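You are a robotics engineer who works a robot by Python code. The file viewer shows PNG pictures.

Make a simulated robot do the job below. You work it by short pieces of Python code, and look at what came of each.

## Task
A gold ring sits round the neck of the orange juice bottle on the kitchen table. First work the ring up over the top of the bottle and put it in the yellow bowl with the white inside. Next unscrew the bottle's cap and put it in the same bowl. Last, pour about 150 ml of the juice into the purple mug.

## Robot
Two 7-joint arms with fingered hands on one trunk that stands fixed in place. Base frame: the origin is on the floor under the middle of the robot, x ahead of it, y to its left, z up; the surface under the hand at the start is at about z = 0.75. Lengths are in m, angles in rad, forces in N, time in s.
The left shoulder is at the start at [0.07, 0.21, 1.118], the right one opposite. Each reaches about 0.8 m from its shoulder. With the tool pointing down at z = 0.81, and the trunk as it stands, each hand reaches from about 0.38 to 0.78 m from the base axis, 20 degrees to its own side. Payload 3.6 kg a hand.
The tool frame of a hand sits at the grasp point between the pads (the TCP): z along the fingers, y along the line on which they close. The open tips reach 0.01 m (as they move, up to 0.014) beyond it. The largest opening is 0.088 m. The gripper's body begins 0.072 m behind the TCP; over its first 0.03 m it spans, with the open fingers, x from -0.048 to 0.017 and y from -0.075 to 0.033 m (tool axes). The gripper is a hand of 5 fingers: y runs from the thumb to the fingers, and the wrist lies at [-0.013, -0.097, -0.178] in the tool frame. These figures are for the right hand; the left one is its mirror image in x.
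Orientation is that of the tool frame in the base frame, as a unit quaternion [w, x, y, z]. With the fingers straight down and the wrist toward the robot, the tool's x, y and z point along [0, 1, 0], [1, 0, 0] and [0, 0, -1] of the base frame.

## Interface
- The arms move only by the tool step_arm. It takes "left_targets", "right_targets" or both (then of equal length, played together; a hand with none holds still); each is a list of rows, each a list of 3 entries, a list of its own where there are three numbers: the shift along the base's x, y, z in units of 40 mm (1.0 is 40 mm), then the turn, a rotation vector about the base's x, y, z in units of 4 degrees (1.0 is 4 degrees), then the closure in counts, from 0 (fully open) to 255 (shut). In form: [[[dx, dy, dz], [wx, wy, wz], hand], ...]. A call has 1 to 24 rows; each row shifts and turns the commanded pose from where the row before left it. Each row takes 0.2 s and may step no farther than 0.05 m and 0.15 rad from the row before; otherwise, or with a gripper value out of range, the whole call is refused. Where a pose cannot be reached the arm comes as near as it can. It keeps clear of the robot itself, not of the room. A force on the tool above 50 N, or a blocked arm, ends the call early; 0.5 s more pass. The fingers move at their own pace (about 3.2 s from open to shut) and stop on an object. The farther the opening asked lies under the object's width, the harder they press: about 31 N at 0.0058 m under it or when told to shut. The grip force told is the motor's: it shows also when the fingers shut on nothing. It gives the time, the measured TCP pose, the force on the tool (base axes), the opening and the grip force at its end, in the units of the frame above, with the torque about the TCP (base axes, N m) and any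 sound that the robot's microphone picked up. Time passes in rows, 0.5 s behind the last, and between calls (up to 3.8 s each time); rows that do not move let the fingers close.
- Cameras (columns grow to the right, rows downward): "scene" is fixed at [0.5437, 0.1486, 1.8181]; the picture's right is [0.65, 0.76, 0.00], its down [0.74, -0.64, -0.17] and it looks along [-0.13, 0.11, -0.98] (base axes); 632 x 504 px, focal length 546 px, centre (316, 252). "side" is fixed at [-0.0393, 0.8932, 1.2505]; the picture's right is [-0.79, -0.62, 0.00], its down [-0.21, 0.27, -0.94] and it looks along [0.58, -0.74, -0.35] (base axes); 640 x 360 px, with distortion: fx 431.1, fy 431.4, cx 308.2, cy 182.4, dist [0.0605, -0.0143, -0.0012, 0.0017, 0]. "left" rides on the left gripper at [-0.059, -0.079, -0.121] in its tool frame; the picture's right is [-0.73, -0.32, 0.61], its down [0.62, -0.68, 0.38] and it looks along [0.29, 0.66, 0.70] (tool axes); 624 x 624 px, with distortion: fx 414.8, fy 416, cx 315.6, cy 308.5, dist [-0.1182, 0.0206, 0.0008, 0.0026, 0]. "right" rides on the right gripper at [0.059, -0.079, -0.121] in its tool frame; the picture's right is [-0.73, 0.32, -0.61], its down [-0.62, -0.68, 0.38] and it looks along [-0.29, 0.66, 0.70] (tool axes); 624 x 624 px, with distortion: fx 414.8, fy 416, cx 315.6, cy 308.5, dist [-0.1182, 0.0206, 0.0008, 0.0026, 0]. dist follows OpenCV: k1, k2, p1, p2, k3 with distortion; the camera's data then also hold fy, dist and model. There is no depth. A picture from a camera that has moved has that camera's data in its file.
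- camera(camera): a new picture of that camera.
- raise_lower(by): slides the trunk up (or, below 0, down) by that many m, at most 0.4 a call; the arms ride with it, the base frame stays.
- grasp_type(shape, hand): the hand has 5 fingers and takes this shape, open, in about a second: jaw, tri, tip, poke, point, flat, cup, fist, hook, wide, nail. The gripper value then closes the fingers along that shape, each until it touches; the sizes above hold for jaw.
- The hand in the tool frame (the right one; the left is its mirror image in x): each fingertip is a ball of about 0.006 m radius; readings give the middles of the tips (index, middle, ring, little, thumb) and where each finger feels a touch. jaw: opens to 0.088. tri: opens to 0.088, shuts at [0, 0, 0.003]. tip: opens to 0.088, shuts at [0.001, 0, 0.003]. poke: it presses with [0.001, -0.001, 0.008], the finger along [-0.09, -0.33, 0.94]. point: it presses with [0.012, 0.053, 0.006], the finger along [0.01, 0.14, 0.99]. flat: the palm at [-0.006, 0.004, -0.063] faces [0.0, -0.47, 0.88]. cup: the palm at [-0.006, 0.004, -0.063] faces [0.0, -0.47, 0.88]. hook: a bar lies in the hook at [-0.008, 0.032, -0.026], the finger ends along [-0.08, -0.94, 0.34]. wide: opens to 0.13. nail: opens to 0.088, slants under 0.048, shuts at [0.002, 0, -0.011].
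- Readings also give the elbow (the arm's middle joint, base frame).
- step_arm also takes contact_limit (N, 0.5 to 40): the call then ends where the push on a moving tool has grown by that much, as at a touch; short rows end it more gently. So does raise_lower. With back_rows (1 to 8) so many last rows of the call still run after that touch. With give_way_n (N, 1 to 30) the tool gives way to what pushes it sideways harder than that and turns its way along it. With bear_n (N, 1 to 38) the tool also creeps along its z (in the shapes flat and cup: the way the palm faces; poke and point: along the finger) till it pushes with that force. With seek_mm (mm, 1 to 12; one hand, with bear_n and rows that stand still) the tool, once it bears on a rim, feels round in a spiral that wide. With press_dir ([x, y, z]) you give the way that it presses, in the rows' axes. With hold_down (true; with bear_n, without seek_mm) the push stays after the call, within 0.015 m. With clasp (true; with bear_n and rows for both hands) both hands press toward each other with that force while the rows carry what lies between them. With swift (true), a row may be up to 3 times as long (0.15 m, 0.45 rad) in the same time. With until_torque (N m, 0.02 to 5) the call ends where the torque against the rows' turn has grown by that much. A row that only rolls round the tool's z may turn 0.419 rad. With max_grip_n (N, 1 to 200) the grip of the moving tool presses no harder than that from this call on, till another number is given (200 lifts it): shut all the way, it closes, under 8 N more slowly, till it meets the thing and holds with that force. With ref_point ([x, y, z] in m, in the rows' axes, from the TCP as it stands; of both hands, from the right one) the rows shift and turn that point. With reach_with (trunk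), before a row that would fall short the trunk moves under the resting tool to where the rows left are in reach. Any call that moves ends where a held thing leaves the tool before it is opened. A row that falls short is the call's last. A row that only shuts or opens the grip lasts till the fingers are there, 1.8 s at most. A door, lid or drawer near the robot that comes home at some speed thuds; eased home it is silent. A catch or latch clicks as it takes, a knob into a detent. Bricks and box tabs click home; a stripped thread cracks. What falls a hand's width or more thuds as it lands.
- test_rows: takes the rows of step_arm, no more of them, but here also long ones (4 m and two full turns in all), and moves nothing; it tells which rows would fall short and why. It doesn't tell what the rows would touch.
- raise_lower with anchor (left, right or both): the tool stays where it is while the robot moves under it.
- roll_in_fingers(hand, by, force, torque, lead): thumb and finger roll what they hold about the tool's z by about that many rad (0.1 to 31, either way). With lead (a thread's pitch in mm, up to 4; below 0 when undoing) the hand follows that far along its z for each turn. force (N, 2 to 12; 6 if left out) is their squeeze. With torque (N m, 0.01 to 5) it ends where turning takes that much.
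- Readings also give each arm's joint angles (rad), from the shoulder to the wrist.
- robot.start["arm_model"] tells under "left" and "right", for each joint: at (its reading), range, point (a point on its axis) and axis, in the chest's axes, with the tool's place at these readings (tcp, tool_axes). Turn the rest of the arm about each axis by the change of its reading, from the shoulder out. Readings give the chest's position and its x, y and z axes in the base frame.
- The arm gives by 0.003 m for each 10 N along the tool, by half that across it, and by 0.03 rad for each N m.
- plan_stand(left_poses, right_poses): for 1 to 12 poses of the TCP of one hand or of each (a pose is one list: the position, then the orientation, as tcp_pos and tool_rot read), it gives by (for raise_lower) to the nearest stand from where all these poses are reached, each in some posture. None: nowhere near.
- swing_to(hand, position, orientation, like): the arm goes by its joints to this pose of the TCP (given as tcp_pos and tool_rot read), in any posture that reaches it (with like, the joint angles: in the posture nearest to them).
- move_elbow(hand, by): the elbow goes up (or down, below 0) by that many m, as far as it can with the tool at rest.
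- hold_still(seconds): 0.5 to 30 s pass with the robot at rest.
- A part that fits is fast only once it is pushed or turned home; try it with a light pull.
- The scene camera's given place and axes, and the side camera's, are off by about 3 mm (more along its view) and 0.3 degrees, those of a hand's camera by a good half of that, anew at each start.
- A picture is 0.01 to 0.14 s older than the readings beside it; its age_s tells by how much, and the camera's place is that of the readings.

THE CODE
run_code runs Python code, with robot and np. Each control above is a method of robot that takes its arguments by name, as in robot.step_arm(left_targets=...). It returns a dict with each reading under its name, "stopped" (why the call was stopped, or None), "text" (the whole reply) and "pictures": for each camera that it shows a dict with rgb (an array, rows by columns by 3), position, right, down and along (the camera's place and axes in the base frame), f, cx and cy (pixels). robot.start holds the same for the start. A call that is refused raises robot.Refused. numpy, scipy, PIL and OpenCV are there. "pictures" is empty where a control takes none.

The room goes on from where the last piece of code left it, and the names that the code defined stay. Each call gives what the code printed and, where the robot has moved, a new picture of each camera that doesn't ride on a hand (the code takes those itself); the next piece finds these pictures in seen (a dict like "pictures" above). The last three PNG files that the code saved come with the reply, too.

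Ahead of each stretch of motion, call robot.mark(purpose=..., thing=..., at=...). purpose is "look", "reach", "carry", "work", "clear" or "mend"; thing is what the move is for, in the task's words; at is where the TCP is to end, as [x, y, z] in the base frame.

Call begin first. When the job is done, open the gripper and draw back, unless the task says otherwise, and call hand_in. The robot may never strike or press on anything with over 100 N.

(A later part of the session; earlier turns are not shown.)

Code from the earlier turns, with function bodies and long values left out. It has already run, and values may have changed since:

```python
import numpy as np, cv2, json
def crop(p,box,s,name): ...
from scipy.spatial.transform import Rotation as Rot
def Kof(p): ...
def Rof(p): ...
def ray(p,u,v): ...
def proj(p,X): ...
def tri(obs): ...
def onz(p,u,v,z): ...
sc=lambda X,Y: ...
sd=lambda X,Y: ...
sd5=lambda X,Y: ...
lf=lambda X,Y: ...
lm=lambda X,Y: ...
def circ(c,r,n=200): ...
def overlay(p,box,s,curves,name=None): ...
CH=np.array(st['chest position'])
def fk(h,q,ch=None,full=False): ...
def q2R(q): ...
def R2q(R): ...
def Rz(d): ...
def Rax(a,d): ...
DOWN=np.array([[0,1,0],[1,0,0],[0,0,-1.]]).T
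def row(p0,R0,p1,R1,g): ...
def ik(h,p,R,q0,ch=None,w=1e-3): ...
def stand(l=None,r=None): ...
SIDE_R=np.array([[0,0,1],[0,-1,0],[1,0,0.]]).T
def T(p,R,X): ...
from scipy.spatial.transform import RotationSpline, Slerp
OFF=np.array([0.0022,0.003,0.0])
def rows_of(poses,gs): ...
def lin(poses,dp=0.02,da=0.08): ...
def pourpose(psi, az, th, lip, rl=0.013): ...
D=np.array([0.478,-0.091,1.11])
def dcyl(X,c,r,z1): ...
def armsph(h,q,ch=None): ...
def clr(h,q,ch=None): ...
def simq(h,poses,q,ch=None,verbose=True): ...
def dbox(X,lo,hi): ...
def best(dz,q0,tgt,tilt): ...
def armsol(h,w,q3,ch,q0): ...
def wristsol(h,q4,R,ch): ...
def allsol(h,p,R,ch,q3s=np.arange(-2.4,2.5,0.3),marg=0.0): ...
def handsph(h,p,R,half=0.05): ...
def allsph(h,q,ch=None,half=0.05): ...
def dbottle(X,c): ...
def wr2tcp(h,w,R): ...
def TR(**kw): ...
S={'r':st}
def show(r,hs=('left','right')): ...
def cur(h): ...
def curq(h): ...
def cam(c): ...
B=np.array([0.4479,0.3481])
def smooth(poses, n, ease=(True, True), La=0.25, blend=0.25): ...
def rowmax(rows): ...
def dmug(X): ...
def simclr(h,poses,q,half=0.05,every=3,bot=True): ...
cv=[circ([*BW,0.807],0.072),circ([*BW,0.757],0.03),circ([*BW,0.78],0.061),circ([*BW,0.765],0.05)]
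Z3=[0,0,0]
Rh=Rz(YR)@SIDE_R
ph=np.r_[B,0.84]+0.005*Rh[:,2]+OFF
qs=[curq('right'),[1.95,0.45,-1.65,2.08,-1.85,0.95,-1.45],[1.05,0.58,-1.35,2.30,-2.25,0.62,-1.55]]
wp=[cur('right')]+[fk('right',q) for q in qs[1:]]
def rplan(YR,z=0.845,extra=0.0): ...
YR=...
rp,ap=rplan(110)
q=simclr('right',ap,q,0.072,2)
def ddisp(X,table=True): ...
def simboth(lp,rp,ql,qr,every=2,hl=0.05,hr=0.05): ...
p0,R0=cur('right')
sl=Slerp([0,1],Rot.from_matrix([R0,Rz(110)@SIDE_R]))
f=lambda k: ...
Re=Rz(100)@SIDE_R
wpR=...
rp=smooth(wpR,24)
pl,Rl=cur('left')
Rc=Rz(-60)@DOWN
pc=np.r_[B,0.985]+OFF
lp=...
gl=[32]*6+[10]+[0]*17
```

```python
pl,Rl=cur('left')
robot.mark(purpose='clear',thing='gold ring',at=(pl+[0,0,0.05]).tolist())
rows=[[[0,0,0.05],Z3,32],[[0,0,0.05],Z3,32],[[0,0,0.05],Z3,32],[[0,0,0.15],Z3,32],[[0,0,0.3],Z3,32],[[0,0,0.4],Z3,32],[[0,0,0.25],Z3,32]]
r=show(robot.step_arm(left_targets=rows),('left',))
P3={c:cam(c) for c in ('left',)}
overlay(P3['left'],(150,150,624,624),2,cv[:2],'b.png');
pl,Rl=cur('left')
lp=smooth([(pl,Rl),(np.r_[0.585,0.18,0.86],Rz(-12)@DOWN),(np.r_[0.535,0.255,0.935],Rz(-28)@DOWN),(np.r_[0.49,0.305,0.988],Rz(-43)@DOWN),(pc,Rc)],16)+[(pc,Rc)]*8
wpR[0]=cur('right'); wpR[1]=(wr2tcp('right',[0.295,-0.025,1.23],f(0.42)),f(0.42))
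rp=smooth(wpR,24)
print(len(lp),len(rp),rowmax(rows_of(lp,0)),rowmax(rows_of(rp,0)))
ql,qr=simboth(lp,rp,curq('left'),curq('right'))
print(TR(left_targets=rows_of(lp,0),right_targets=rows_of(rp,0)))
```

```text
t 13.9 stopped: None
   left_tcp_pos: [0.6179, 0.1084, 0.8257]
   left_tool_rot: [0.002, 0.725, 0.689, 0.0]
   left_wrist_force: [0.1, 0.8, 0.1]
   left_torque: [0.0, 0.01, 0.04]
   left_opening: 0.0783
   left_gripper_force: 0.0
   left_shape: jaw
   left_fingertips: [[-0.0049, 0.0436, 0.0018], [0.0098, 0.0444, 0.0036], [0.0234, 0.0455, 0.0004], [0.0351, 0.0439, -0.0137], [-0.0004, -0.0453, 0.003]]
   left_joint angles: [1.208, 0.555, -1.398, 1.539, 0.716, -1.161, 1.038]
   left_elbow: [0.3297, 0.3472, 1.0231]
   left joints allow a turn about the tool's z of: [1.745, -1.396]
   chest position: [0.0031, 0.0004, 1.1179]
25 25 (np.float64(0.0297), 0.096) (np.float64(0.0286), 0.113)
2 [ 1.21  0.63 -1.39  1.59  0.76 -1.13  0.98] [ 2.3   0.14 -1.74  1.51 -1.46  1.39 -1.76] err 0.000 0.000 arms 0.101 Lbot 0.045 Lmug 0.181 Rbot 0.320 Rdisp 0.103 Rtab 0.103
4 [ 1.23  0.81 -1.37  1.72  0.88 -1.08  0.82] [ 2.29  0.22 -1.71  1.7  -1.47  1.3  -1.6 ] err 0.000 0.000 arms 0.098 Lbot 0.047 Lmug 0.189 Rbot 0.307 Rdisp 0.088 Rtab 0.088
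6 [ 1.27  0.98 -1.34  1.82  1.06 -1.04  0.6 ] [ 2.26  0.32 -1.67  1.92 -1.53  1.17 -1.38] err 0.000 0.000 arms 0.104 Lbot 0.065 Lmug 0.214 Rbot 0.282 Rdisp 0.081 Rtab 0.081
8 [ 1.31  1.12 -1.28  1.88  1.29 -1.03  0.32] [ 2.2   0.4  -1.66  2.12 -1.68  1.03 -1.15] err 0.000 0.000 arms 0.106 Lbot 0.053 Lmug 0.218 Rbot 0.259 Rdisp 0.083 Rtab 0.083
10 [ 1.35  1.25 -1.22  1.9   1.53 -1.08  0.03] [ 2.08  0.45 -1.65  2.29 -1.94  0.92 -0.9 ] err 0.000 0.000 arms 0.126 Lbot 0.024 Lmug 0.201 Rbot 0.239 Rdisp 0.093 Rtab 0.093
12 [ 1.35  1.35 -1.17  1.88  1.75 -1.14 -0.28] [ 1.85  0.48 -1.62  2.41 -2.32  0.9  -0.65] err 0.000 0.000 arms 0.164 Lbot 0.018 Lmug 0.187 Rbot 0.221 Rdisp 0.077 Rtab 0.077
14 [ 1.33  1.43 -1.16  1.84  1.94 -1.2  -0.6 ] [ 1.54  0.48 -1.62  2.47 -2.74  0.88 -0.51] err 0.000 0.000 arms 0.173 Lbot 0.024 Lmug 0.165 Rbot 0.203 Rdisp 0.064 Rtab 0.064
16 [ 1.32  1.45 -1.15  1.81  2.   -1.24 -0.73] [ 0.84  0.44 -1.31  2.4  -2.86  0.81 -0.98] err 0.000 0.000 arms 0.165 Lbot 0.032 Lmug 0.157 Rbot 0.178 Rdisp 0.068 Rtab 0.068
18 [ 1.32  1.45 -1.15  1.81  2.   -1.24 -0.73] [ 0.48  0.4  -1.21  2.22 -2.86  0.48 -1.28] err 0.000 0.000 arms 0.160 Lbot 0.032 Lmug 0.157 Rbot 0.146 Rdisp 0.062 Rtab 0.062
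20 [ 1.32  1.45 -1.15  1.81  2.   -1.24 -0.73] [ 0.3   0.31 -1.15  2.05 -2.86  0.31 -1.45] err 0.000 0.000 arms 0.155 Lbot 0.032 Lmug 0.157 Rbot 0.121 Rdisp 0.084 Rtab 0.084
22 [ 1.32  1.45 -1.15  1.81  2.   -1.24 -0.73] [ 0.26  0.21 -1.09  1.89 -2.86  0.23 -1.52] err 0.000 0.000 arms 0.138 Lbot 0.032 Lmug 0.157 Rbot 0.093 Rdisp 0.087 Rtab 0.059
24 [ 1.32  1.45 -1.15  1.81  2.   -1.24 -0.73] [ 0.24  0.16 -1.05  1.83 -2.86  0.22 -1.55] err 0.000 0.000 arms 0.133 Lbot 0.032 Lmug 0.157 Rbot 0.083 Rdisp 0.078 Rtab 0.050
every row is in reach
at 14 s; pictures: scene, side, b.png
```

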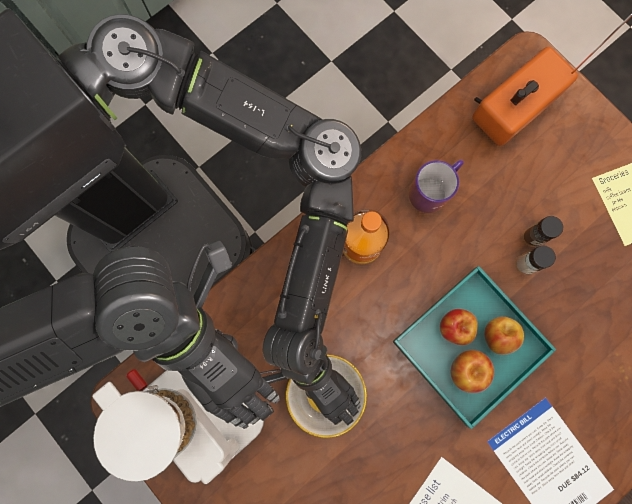

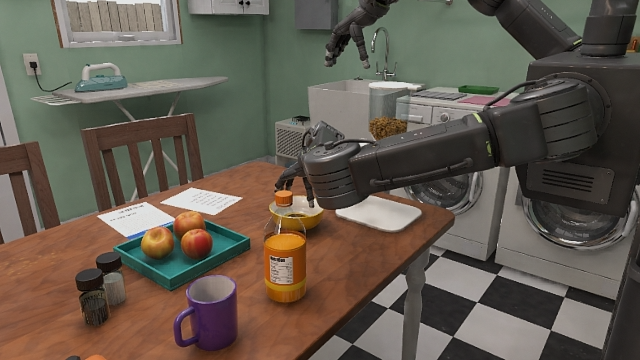

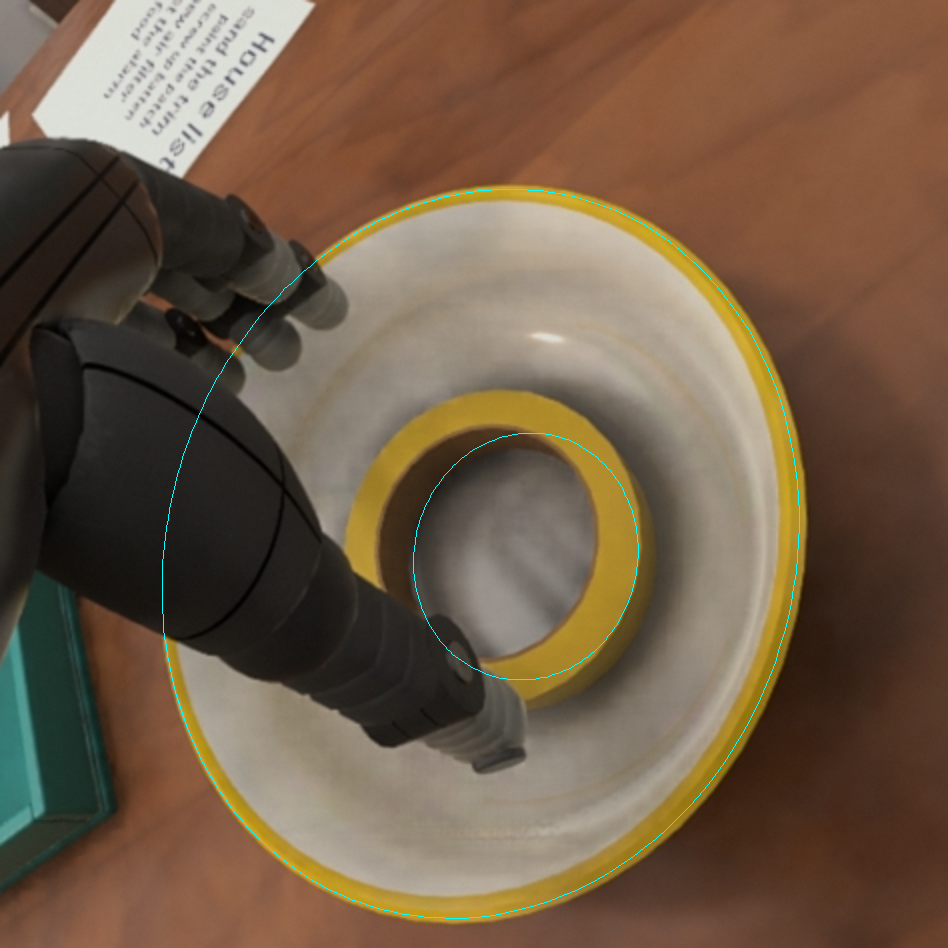

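```python
robot.mark(purpose='reach',thing="bottle's cap",at=(np.r_[B,0.955]+OFF).tolist())
r=robot.grasp_type(shape='tip',hand='left'); S['r']=r; print(r['left_fingertips'])
pl,Rl=cur('left')
lp=smooth([(pl,Rl),(np.r_[0.59,0.17,0.868],Rz(-11)@DOWN),(np.r_[0.537,0.252,0.942],Rz(-28)@DOWN),(np.r_[0.492,0.302,0.993],Rz(-43)@DOWN),(pc,Rc)],17)+[(pc,Rc)]*7
gl=[min(8*i,100) for i in range(1,25)]
t=TR(left_targets=rows_of(lp,gl),right_targets=rows_of(rp,0)); print(t)
if t.startswith('every'):
    r=show(robot.step_arm(left_targets=rows_of(lp,gl),right_targets=rows_of(rp,0)))
    P4={c:cam(c) for c in ('left','right','side')}
    pl,Rl=cur('left')
    cc=[circ([*B,0.9613],0.0155),circ([*B,0.9445],0.0155),circ([*B,0.865],0.0395)]
    overlay(P4['left'],(150,150,624,624),2,cc+[T(pl-OFF,Rl,x) for x in r['left_fingertips']],'a.png')
    overlay(P4['right'],(0,0,624,624),2,cc+[T(cur('right')[0]-OFF,cur('right')[1],x) for x in r['right_fingertips']],'b.png')
```

```text
[[-0.0002, 0.0466, 0.0023], [0.0083, -0.0034, -0.0375], [0.0204, -0.0059, -0.0426], [0.0307, -0.0072, -0.0472], [-0.0003, -0.0503, 0.0014]]
every row is in reach
t 21.1 stopped: None
   left_tcp_pos: [0.4505, 0.352, 0.9836]
   left_tool_rot: [0.0, 0.965, 0.261, 0.003]
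   left_wrist_force: [-0.2, -0.3, -0.6]
   left_torque: [0.03, -0.03, 0.0]
   left_opening: 0.0565
   left_gripper_force: 0.0
   left_shape: tip
   left_fingertips: [[0.0006, 0.0327, 0.0038], [0.0068, -0.0029, -0.0386], [0.02, -0.006, -0.0475], [0.0306, -0.0073, -0.0516], [0.0002, -0.0342, 0.0031]]
   left_joint angles: [1.335, 1.463, -1.168, 1.819, 2.0, -1.236, -0.728]
   left_elbow: [0.1314, 0.5098, 1.1121]
   right_tcp_pos: [0.3596, 0.2116, 0.8724]
   right_tool_rot: [0.543, -0.452, -0.542, -0.455]
   right_wrist_force: [-0.8, -0.5, 0.2]
   right_torque: [0.0, -0.01, -0.01]
   right_opening: 0.088
   right_gripper_force: 0.0
   right_shape: jaw
   right_fingertips: [[0.0053, 0.0491, 0.0013], [-0.0086, 0.0497, 0.0029], [-0.0229, 0.0496, 0.001], [-0.0365, 0.0474, -0.0156], [0.0004, -0.0503, 0.001]]
   right_joint angles: [0.195, 0.145, -1.009, 1.831, -2.693, 0.236, -1.765]
   right_elbow: [0.146, -0.2309, 0.816]
   left joints allow a turn about the tool's z of: [0.349, -1.396]
   right joints allow a turn about the tool's z of: [0.873, -2.094]
   chest position: [0.0019, 0.0027, 1.1166]
at 21 s; pictures: scene, side, a.png, b.png
```

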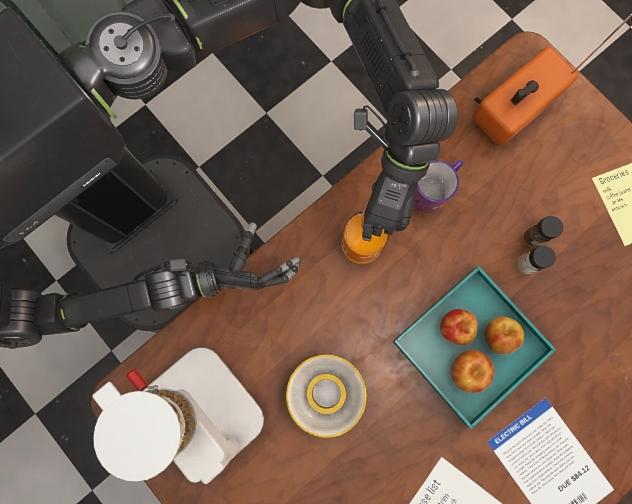

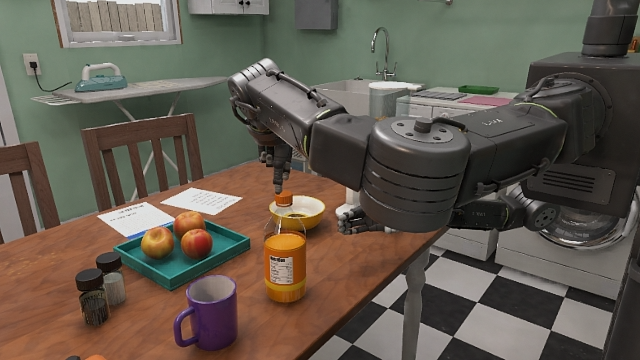

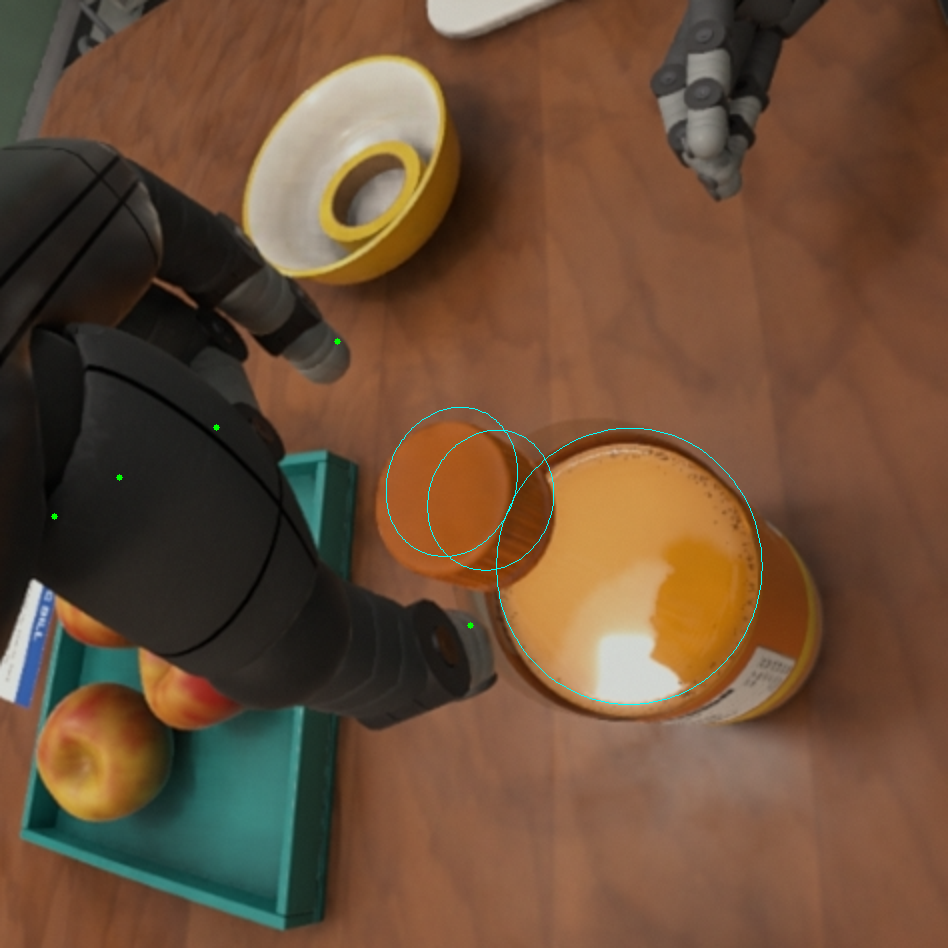

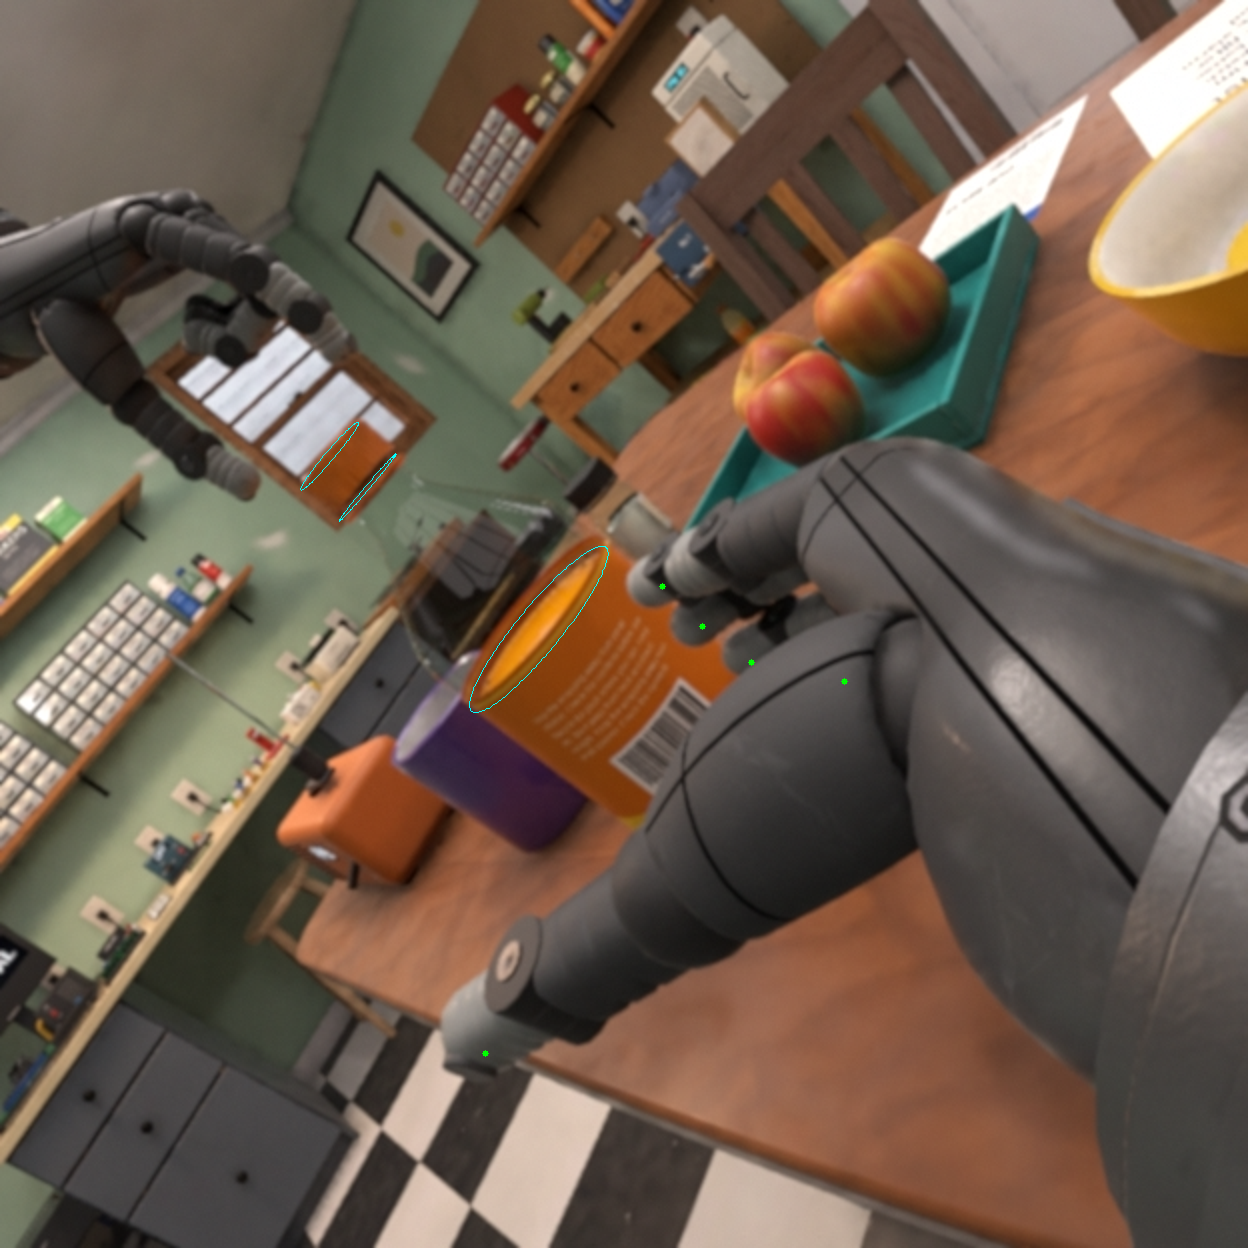

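```python
def rappr(YR,z,dep):
    Rh=Rz(YR)@SIDE_R; c=np.r_[B,z]+OFF; Rm=Rz(100)@SIDE_R
    return smooth([cur('right'),(c-0.04*Rm[:,1]-0.07*Rm[:,2]+[0,0,0.012],Rm),(c-0.008*Rh[:,1]-0.03*Rh[:,2]+[0,0,0.003],Rz(YR-1)@SIDE_R),(c+dep*Rh[:,2],Rh)],13,blend=0.35)
for YR,z,dep in ((104,0.84,0.003),(106,0.84,0.003),(106,0.845,0.003),(106,0.845,0.007),(108,0.845,0.007),(106,0.85,0.007)):
    ap=rappr(YR,z,dep); print(YR,z,dep,TR(right_targets=rows_of(ap,0))[:140])
ap=rappr(106,0.845,0.003)
simboth([cur('left')]*len(ap),ap,curq('left'),curq('right'),1,0.035,0.072);
crop(P4['right'],(130,190,330,390),5,'a.png')
```

```text
104 0.84 0.003 every row is in reach
106 0.84 0.003 every row is in reach
106 0.845 0.003 every row is in reach
106 0.845 0.007 every row is in reach
108 0.845 0.007 every row is in reach
106 0.85 0.007 every row is in reach
1 [ 1.33  1.46 -1.17  1.81  2.   -1.23 -0.73] [ 0.21  0.14 -1.01  1.81 -2.68  0.23 -1.76] err 0.000 0.000 arms 0.128 Lbot 0.019 Lmug 0.162 Rbot 0.073 Rdisp 0.075 Rtab 0.048
2 [ 1.33  1.46 -1.17  1.81  2.   -1.23 -0.73] [ 0.24  0.12 -1.02  1.77 -2.68  0.22 -1.76] err 0.000 0.000 arms 0.124 Lbot 0.019 Lmug 0.162 Rbot 0.066 Rdisp 0.070 Rtab 0.045
3 [ 1.33  1.46 -1.17  1.81  2.   -1.23 -0.73] [ 0.27  0.09 -1.03  1.71 -2.66  0.2  -1.76] err 0.000 0.000 arms 0.119 Lbot 0.019 Lmug 0.162 Rbot 0.056 Rdisp 0.065 Rtab 0.043
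4 [ 1.33  1.46 -1.17  1.81  2.   -1.23 -0.73] [ 0.32  0.06 -1.04  1.63 -2.65  0.17 -1.75] err 0.000 0.000 arms 0.114 Lbot 0.019 Lmug 0.162 Rbot 0.045 Rdisp 0.062 Rtab 0.040
5 [ 1.33  1.46 -1.17  1.81  2.   -1.23 -0.73] [ 0.37  0.02 -1.06  1.54 -2.63  0.14 -1.75] err 0.000 0.000 arms 0.112 Lbot 0.019 Lmug 0.162 Rbot 0.036 Rdisp 0.061 Rtab 0.037
6 [ 1.33  1.46 -1.17  1.81  2.   -1.23 -0.73] [ 0.42 -0.02 -1.08  1.45 -2.61  0.1  -1.74] err 0.000 0.000 arms 0.112 Lbot 0.019 Lmug 0.162 Rbot 0.029 Rdisp 0.064 Rtab 0.034
7 [ 1.33  1.46 -1.17  1.81  2.   -1.23 -0.73] [ 0.48 -0.06 -1.11  1.35 -2.59  0.06 -1.72] err 0.000 0.000 arms 0.112 Lbot 0.019 Lmug 0.162 Rbot 0.024 Rdisp 0.062 Rtab 0.031
8 [ 1.33  1.46 -1.17  1.81  2.   -1.23 -0.73] [ 0.6  -0.09 -1.21  1.23 -2.53 -0.03 -1.66] err 0.000 0.000 arms 0.115 Lbot 0.019 Lmug 0.162 Rbot 0.024 Rdisp 0.058 Rtab 0.028
9 [ 1.33  1.46 -1.17  1.81  2.   -1.23 -0.73] [ 0.71 -0.13 -1.33  1.09 -2.49 -0.12 -1.56] err 0.000 0.000 arms 0.119 Lbot 0.019 Lmug 0.162 Rbot 0.025 Rdisp 0.056 Rtab 0.025
10 [ 1.33  1.46 -1.17  1.81  2.   -1.23 -0.73] [ 0.76 -0.19 -1.39  0.99 -2.48 -0.18 -1.5 ] err 0.000 0.000 arms 0.121 Lbot 0.019 Lmug 0.162 Rbot 0.024 Rdisp 0.046 Rtab 0.023
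11 [ 1.33  1.46 -1.17  1.81  2.   -1.23 -0.73] [ 0.79 -0.24 -1.43  0.9  -2.48 -0.22 -1.47] err 0.000 0.000 arms 0.119 Lbot 0.019 Lmug 0.162 Rbot 0.020 Rdisp 0.039 Rtab 0.021
12 [ 1.33  1.46 -1.17  1.81  2.   -1.23 -0.73] [ 0.8  -0.29 -1.45  0.84 -2.48 -0.24 -1.45] err 0.000 0.000 arms 0.115 Lbot 0.019 Lmug 0.162 Rbot 0.013 Rdisp 0.038 Rtab 0.021
13 [ 1.33  1.46 -1.17  1.81  2.   -1.23 -0.73] [ 0.81 -0.3  -1.46  0.81 -2.48 -0.25 -1.44] err 0.000 0.000 arms 0.112 Lbot 0.019 Lmug 0.162 Rbot 0.010 Rdisp 0.038 Rtab 0.020
at 21 s; pictures: scene, side, a.png
```

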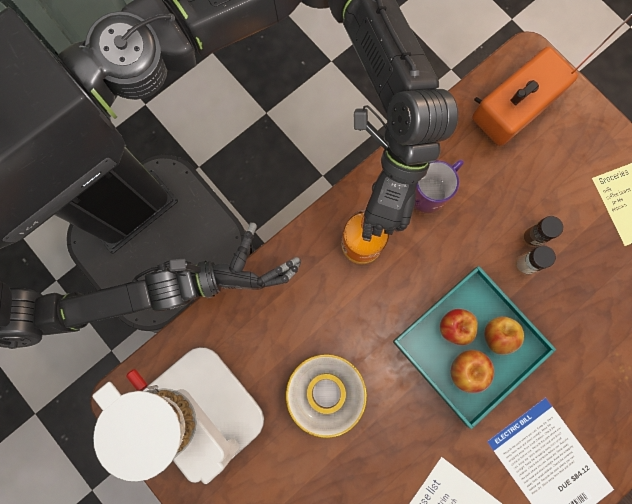

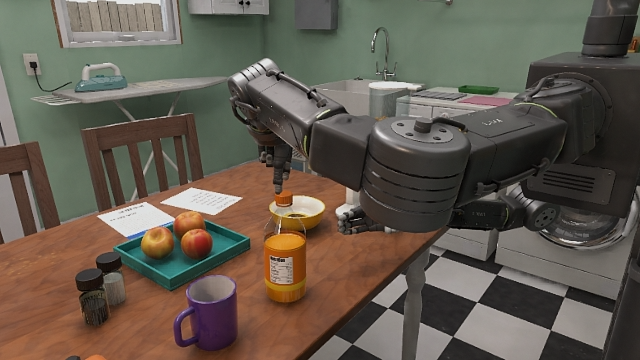

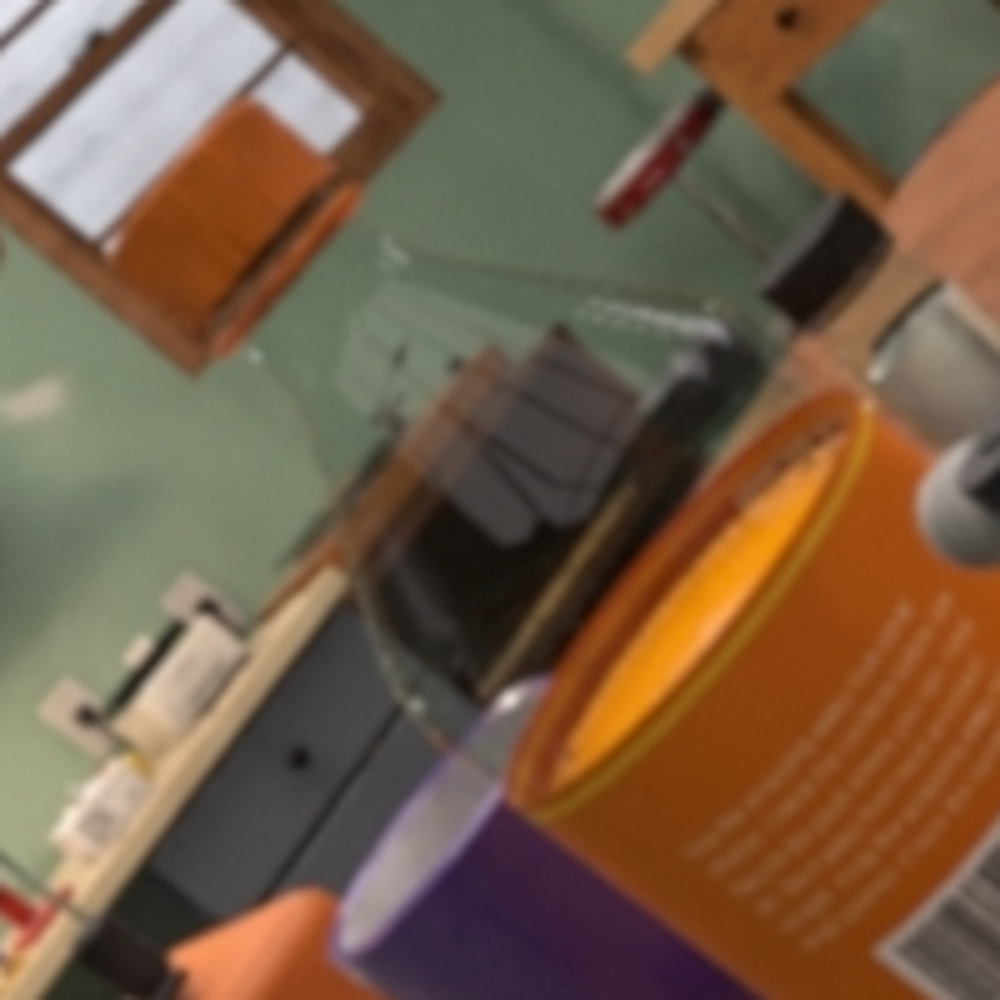

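```python
ap=rappr(105,0.844,0.005)
robot.mark(purpose='reach',thing='orange juice bottle',at=ap[-1][0].tolist())
r=robot.grasp_type(shape='wide',hand='right'); S['r']=r; print(r['right_fingertips'],r['right_opening'])
ap=rappr(105,0.844,0.005)
pcap=np.r_[B,0.9572]+OFF
lp=[(pc,Rc)]*5+smooth([(pc,Rc),(pcap,Rc)],8)
gr=[0]*10+[15,30,45]; gl=[100]*9+[108,116,124,128]
t=TR(left_targets=rows_of(lp,gl),right_targets=rows_of(ap,gr)); print(t)
if t.startswith('every'):
    r=show(robot.step_arm(left_targets=rows_of(lp,gl),right_targets=rows_of(ap,gr)))
    P5={c:cam(c) for c in ('left','right','side','scene')}
    pl,Rl=cur('left'); pr,Rrr=cur('right')
    tips=[T(pl-OFF,Rl,x) for x in r['left_fingertips']]+[T(pr-OFF,Rrr,x) for x in r['right_fingertips']]
    overlay(P5['left'],(150,150,624,624),2,cc+tips,'a.png')
    overlay(P5['right'],(0,0,624,624),2,cc+tips,'b.png')
    overlay(P5['side'],(230,160,360,310),7,cc+tips,'c.png')
```

```text
[[0.0051, 0.0683, -0.008], [-0.0103, 0.0699, -0.0099], [-0.0232, 0.069, -0.011], [-0.037, 0.0612, -0.0269], [-0.0013, -0.0698, -0.0127]] 0.1197
every row is in reach
t 25.4 stopped: None
   left_tcp_pos: [0.4503, 0.3518, 0.957]
   left_tool_rot: [0.0, 0.965, 0.26, 0.003]
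   left_wrist_force: [0.6, 0.1, -0.7]
   left_torque: [-0.02, 0.0, -0.03]
   left_opening: 0.0442
   left_gripper_force: 0.0
   left_shape: tip
   left_fingertips: [[0.0004, 0.0279, 0.0029], [0.0075, -0.0034, -0.0403], [0.02, -0.006, -0.0475], [0.0306, -0.0073, -0.0516], [0.0001, -0.0289, 0.0033]]
   left_joint angles: [1.278, 1.475, -1.197, 1.836, 1.99, -1.159, -0.761]
   left_elbow: [0.128, 0.514, 1.1102]
   right_tcp_pos: [0.4497, 0.3565, 0.8434]
   right_tool_rot: [-0.56, 0.432, 0.561, 0.431]
   right_wrist_force: [0.5, -0.1, -0.8]
   right_torque: [0.0, 0.0, 0.02]
   right_opening: 0.1085
   right_gripper_force: 7.0
   right_shape: wide
   right_fingertips: [[0.0049, 0.0596, -0.0022], [-0.009, 0.0591, -0.0025], [-0.0228, 0.0608, -0.0053], [-0.0362, 0.0571, -0.0231], [0.0002, -0.0608, -0.0057]]
   right_joint angles: [0.827, -0.295, -1.511, 0.836, -2.213, -0.262, -1.653]
   right_elbow: [0.2813, -0.0956, 0.9284]
   left joints allow a turn about the tool's z of: [0.349, -1.396]
   right joints allow a turn about the tool's z of: [0.175, 0.0]
   chest position: [0.0018, 0.0024, 1.1174]
at 25 s; pictures: scene, side, a.png, b.png, c.png
```

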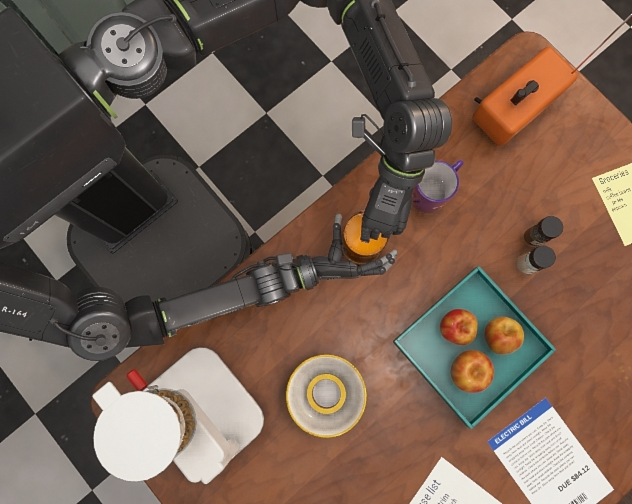

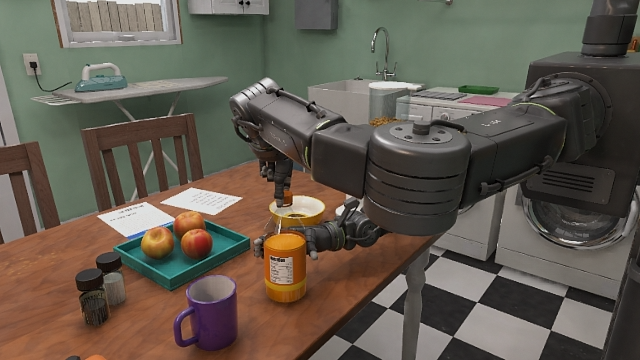

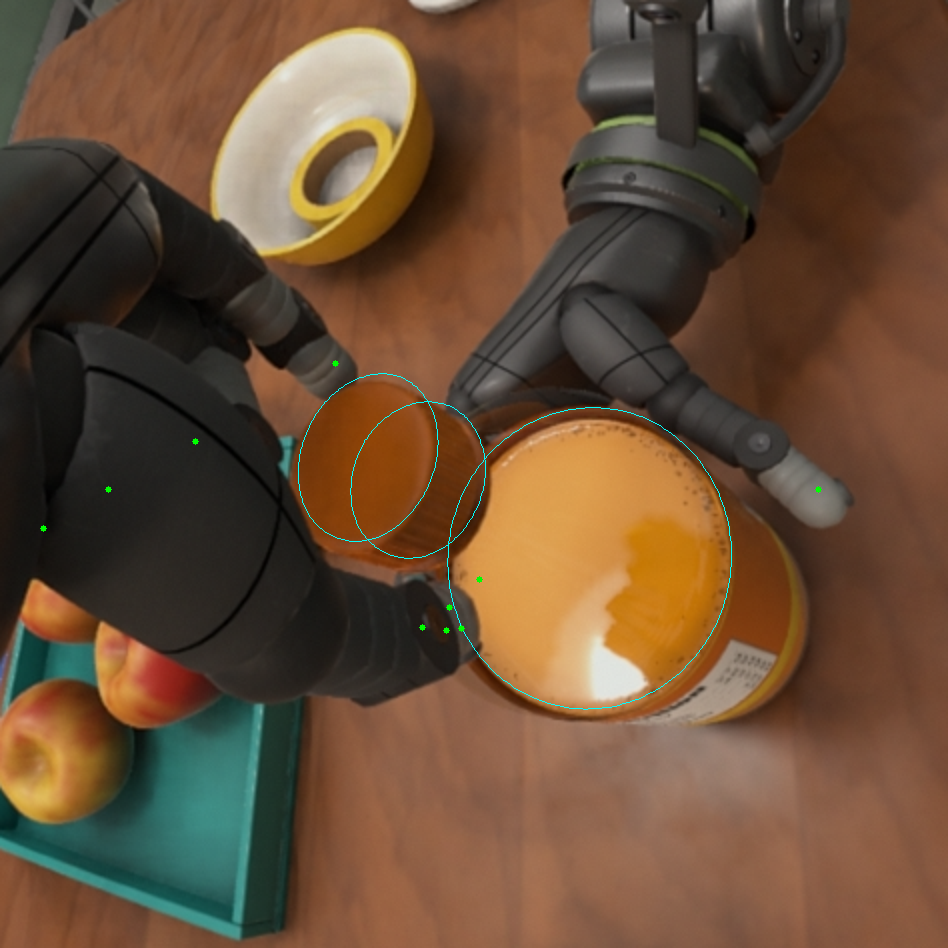

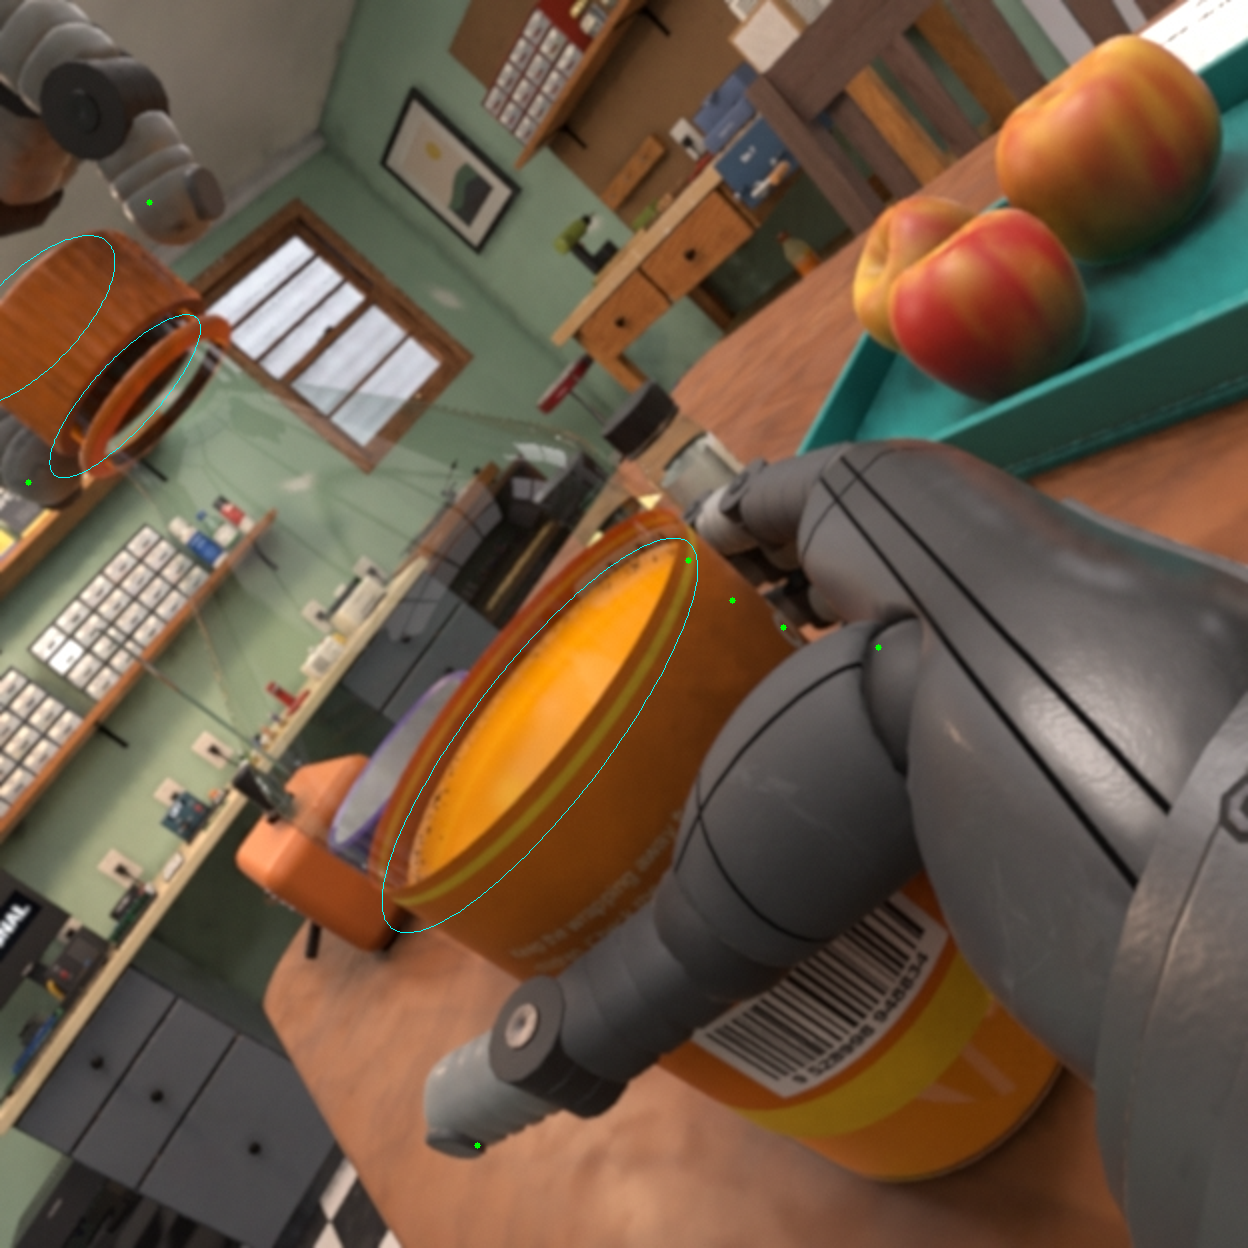

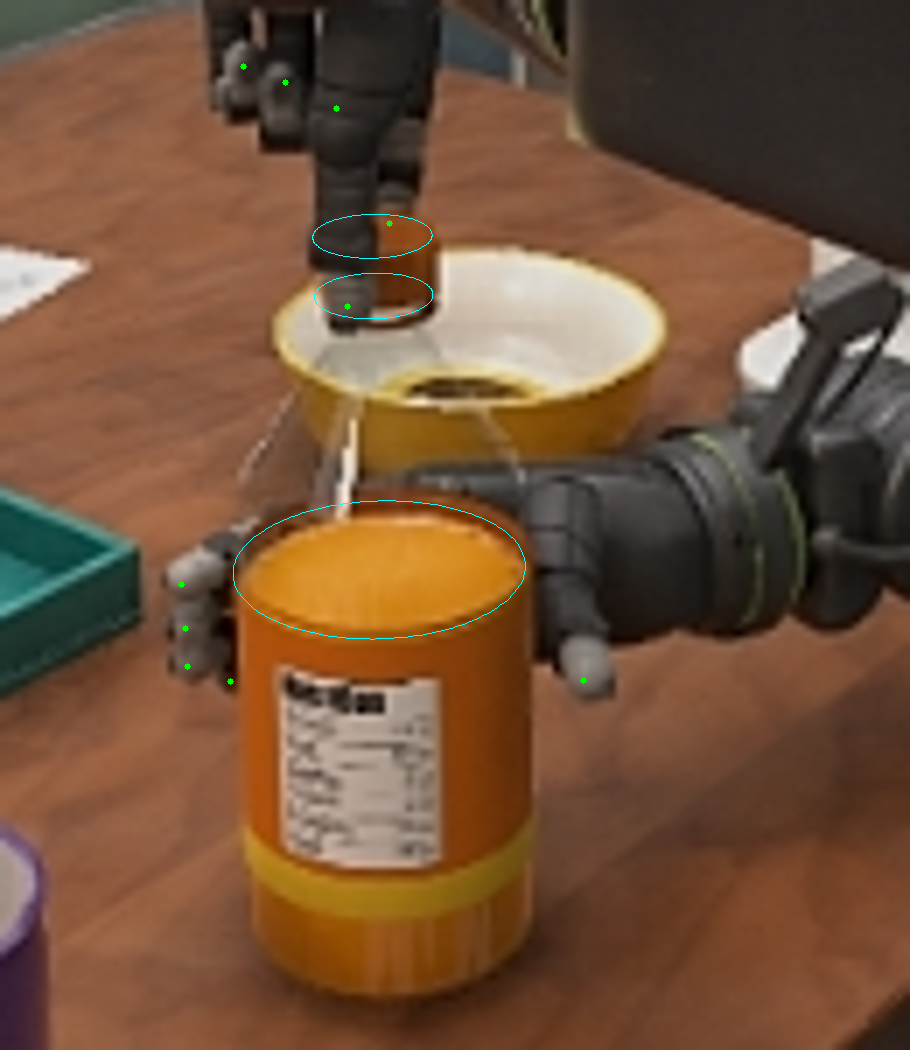

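```python
r=show(robot.step_arm(right_targets=[[Z3,Z3,80],[Z3,Z3,100],[Z3,Z3,125]],max_grip_n=28),('right',))
P6={c:cam(c) for c in ('left','right','side','scene')}
pl,Rl=cur('left'); pr,Rrr=cur('right')
tips=[T(pl-OFF,Rl,x) for x in r['left_fingertips']]+[T(pr-OFF,Rrr,x) for x in r['right_fingertips']]
overlay(P6['left'],(150,150,624,624),2,cc+tips,'a.png')
overlay(P6['right'],(0,0,624,624),2,cc+tips,'b.png')
overlay(P6['side'],(230,160,360,310),7,cc+tips,'c.png');
```

```text
t 27.5 stopped: None
   right_tcp_pos: [0.4502, 0.3555, 0.8433]
   right_tool_rot: [-0.56, 0.431, 0.561, 0.431]
   right_wrist_force: [1.0, -0.4, 1.2]
   right_mean force: [-0.18, -0.61, 0.13]
   right_torque: [0.04, -0.12, -0.03]
   right_opening: 0.077
   right_gripper_force: 27.6
   right_shape: wide
   right_fingertips: [[0.0051, 0.047, 0.0032], [-0.009, 0.0437, 0.0041], [-0.0235, 0.0431, 0.0], [-0.0361, 0.0439, -0.0142], [-0.0007, -0.0419, 0.003]]
   right_touch: [[0.0056, 0.0398, -0.0132], [-0.0091, 0.0398, 0.003], [-0.0228, 0.0392, 0.0005], [-0.0356, 0.0389, -0.013], [0.001, -0.0375, -0.015]]
   right_joint angles: [0.826, -0.291, -1.508, 0.841, -2.215, -0.26, -1.658]
   right_elbow: [0.2813, -0.0932, 0.9239]
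   right joints allow a turn about the tool's z of: [0.175, 0.0]
   chest position: [0.0019, 0.0021, 1.1174]
at 28 s; pictures: scene, side, a.png, b.png, c.png
```

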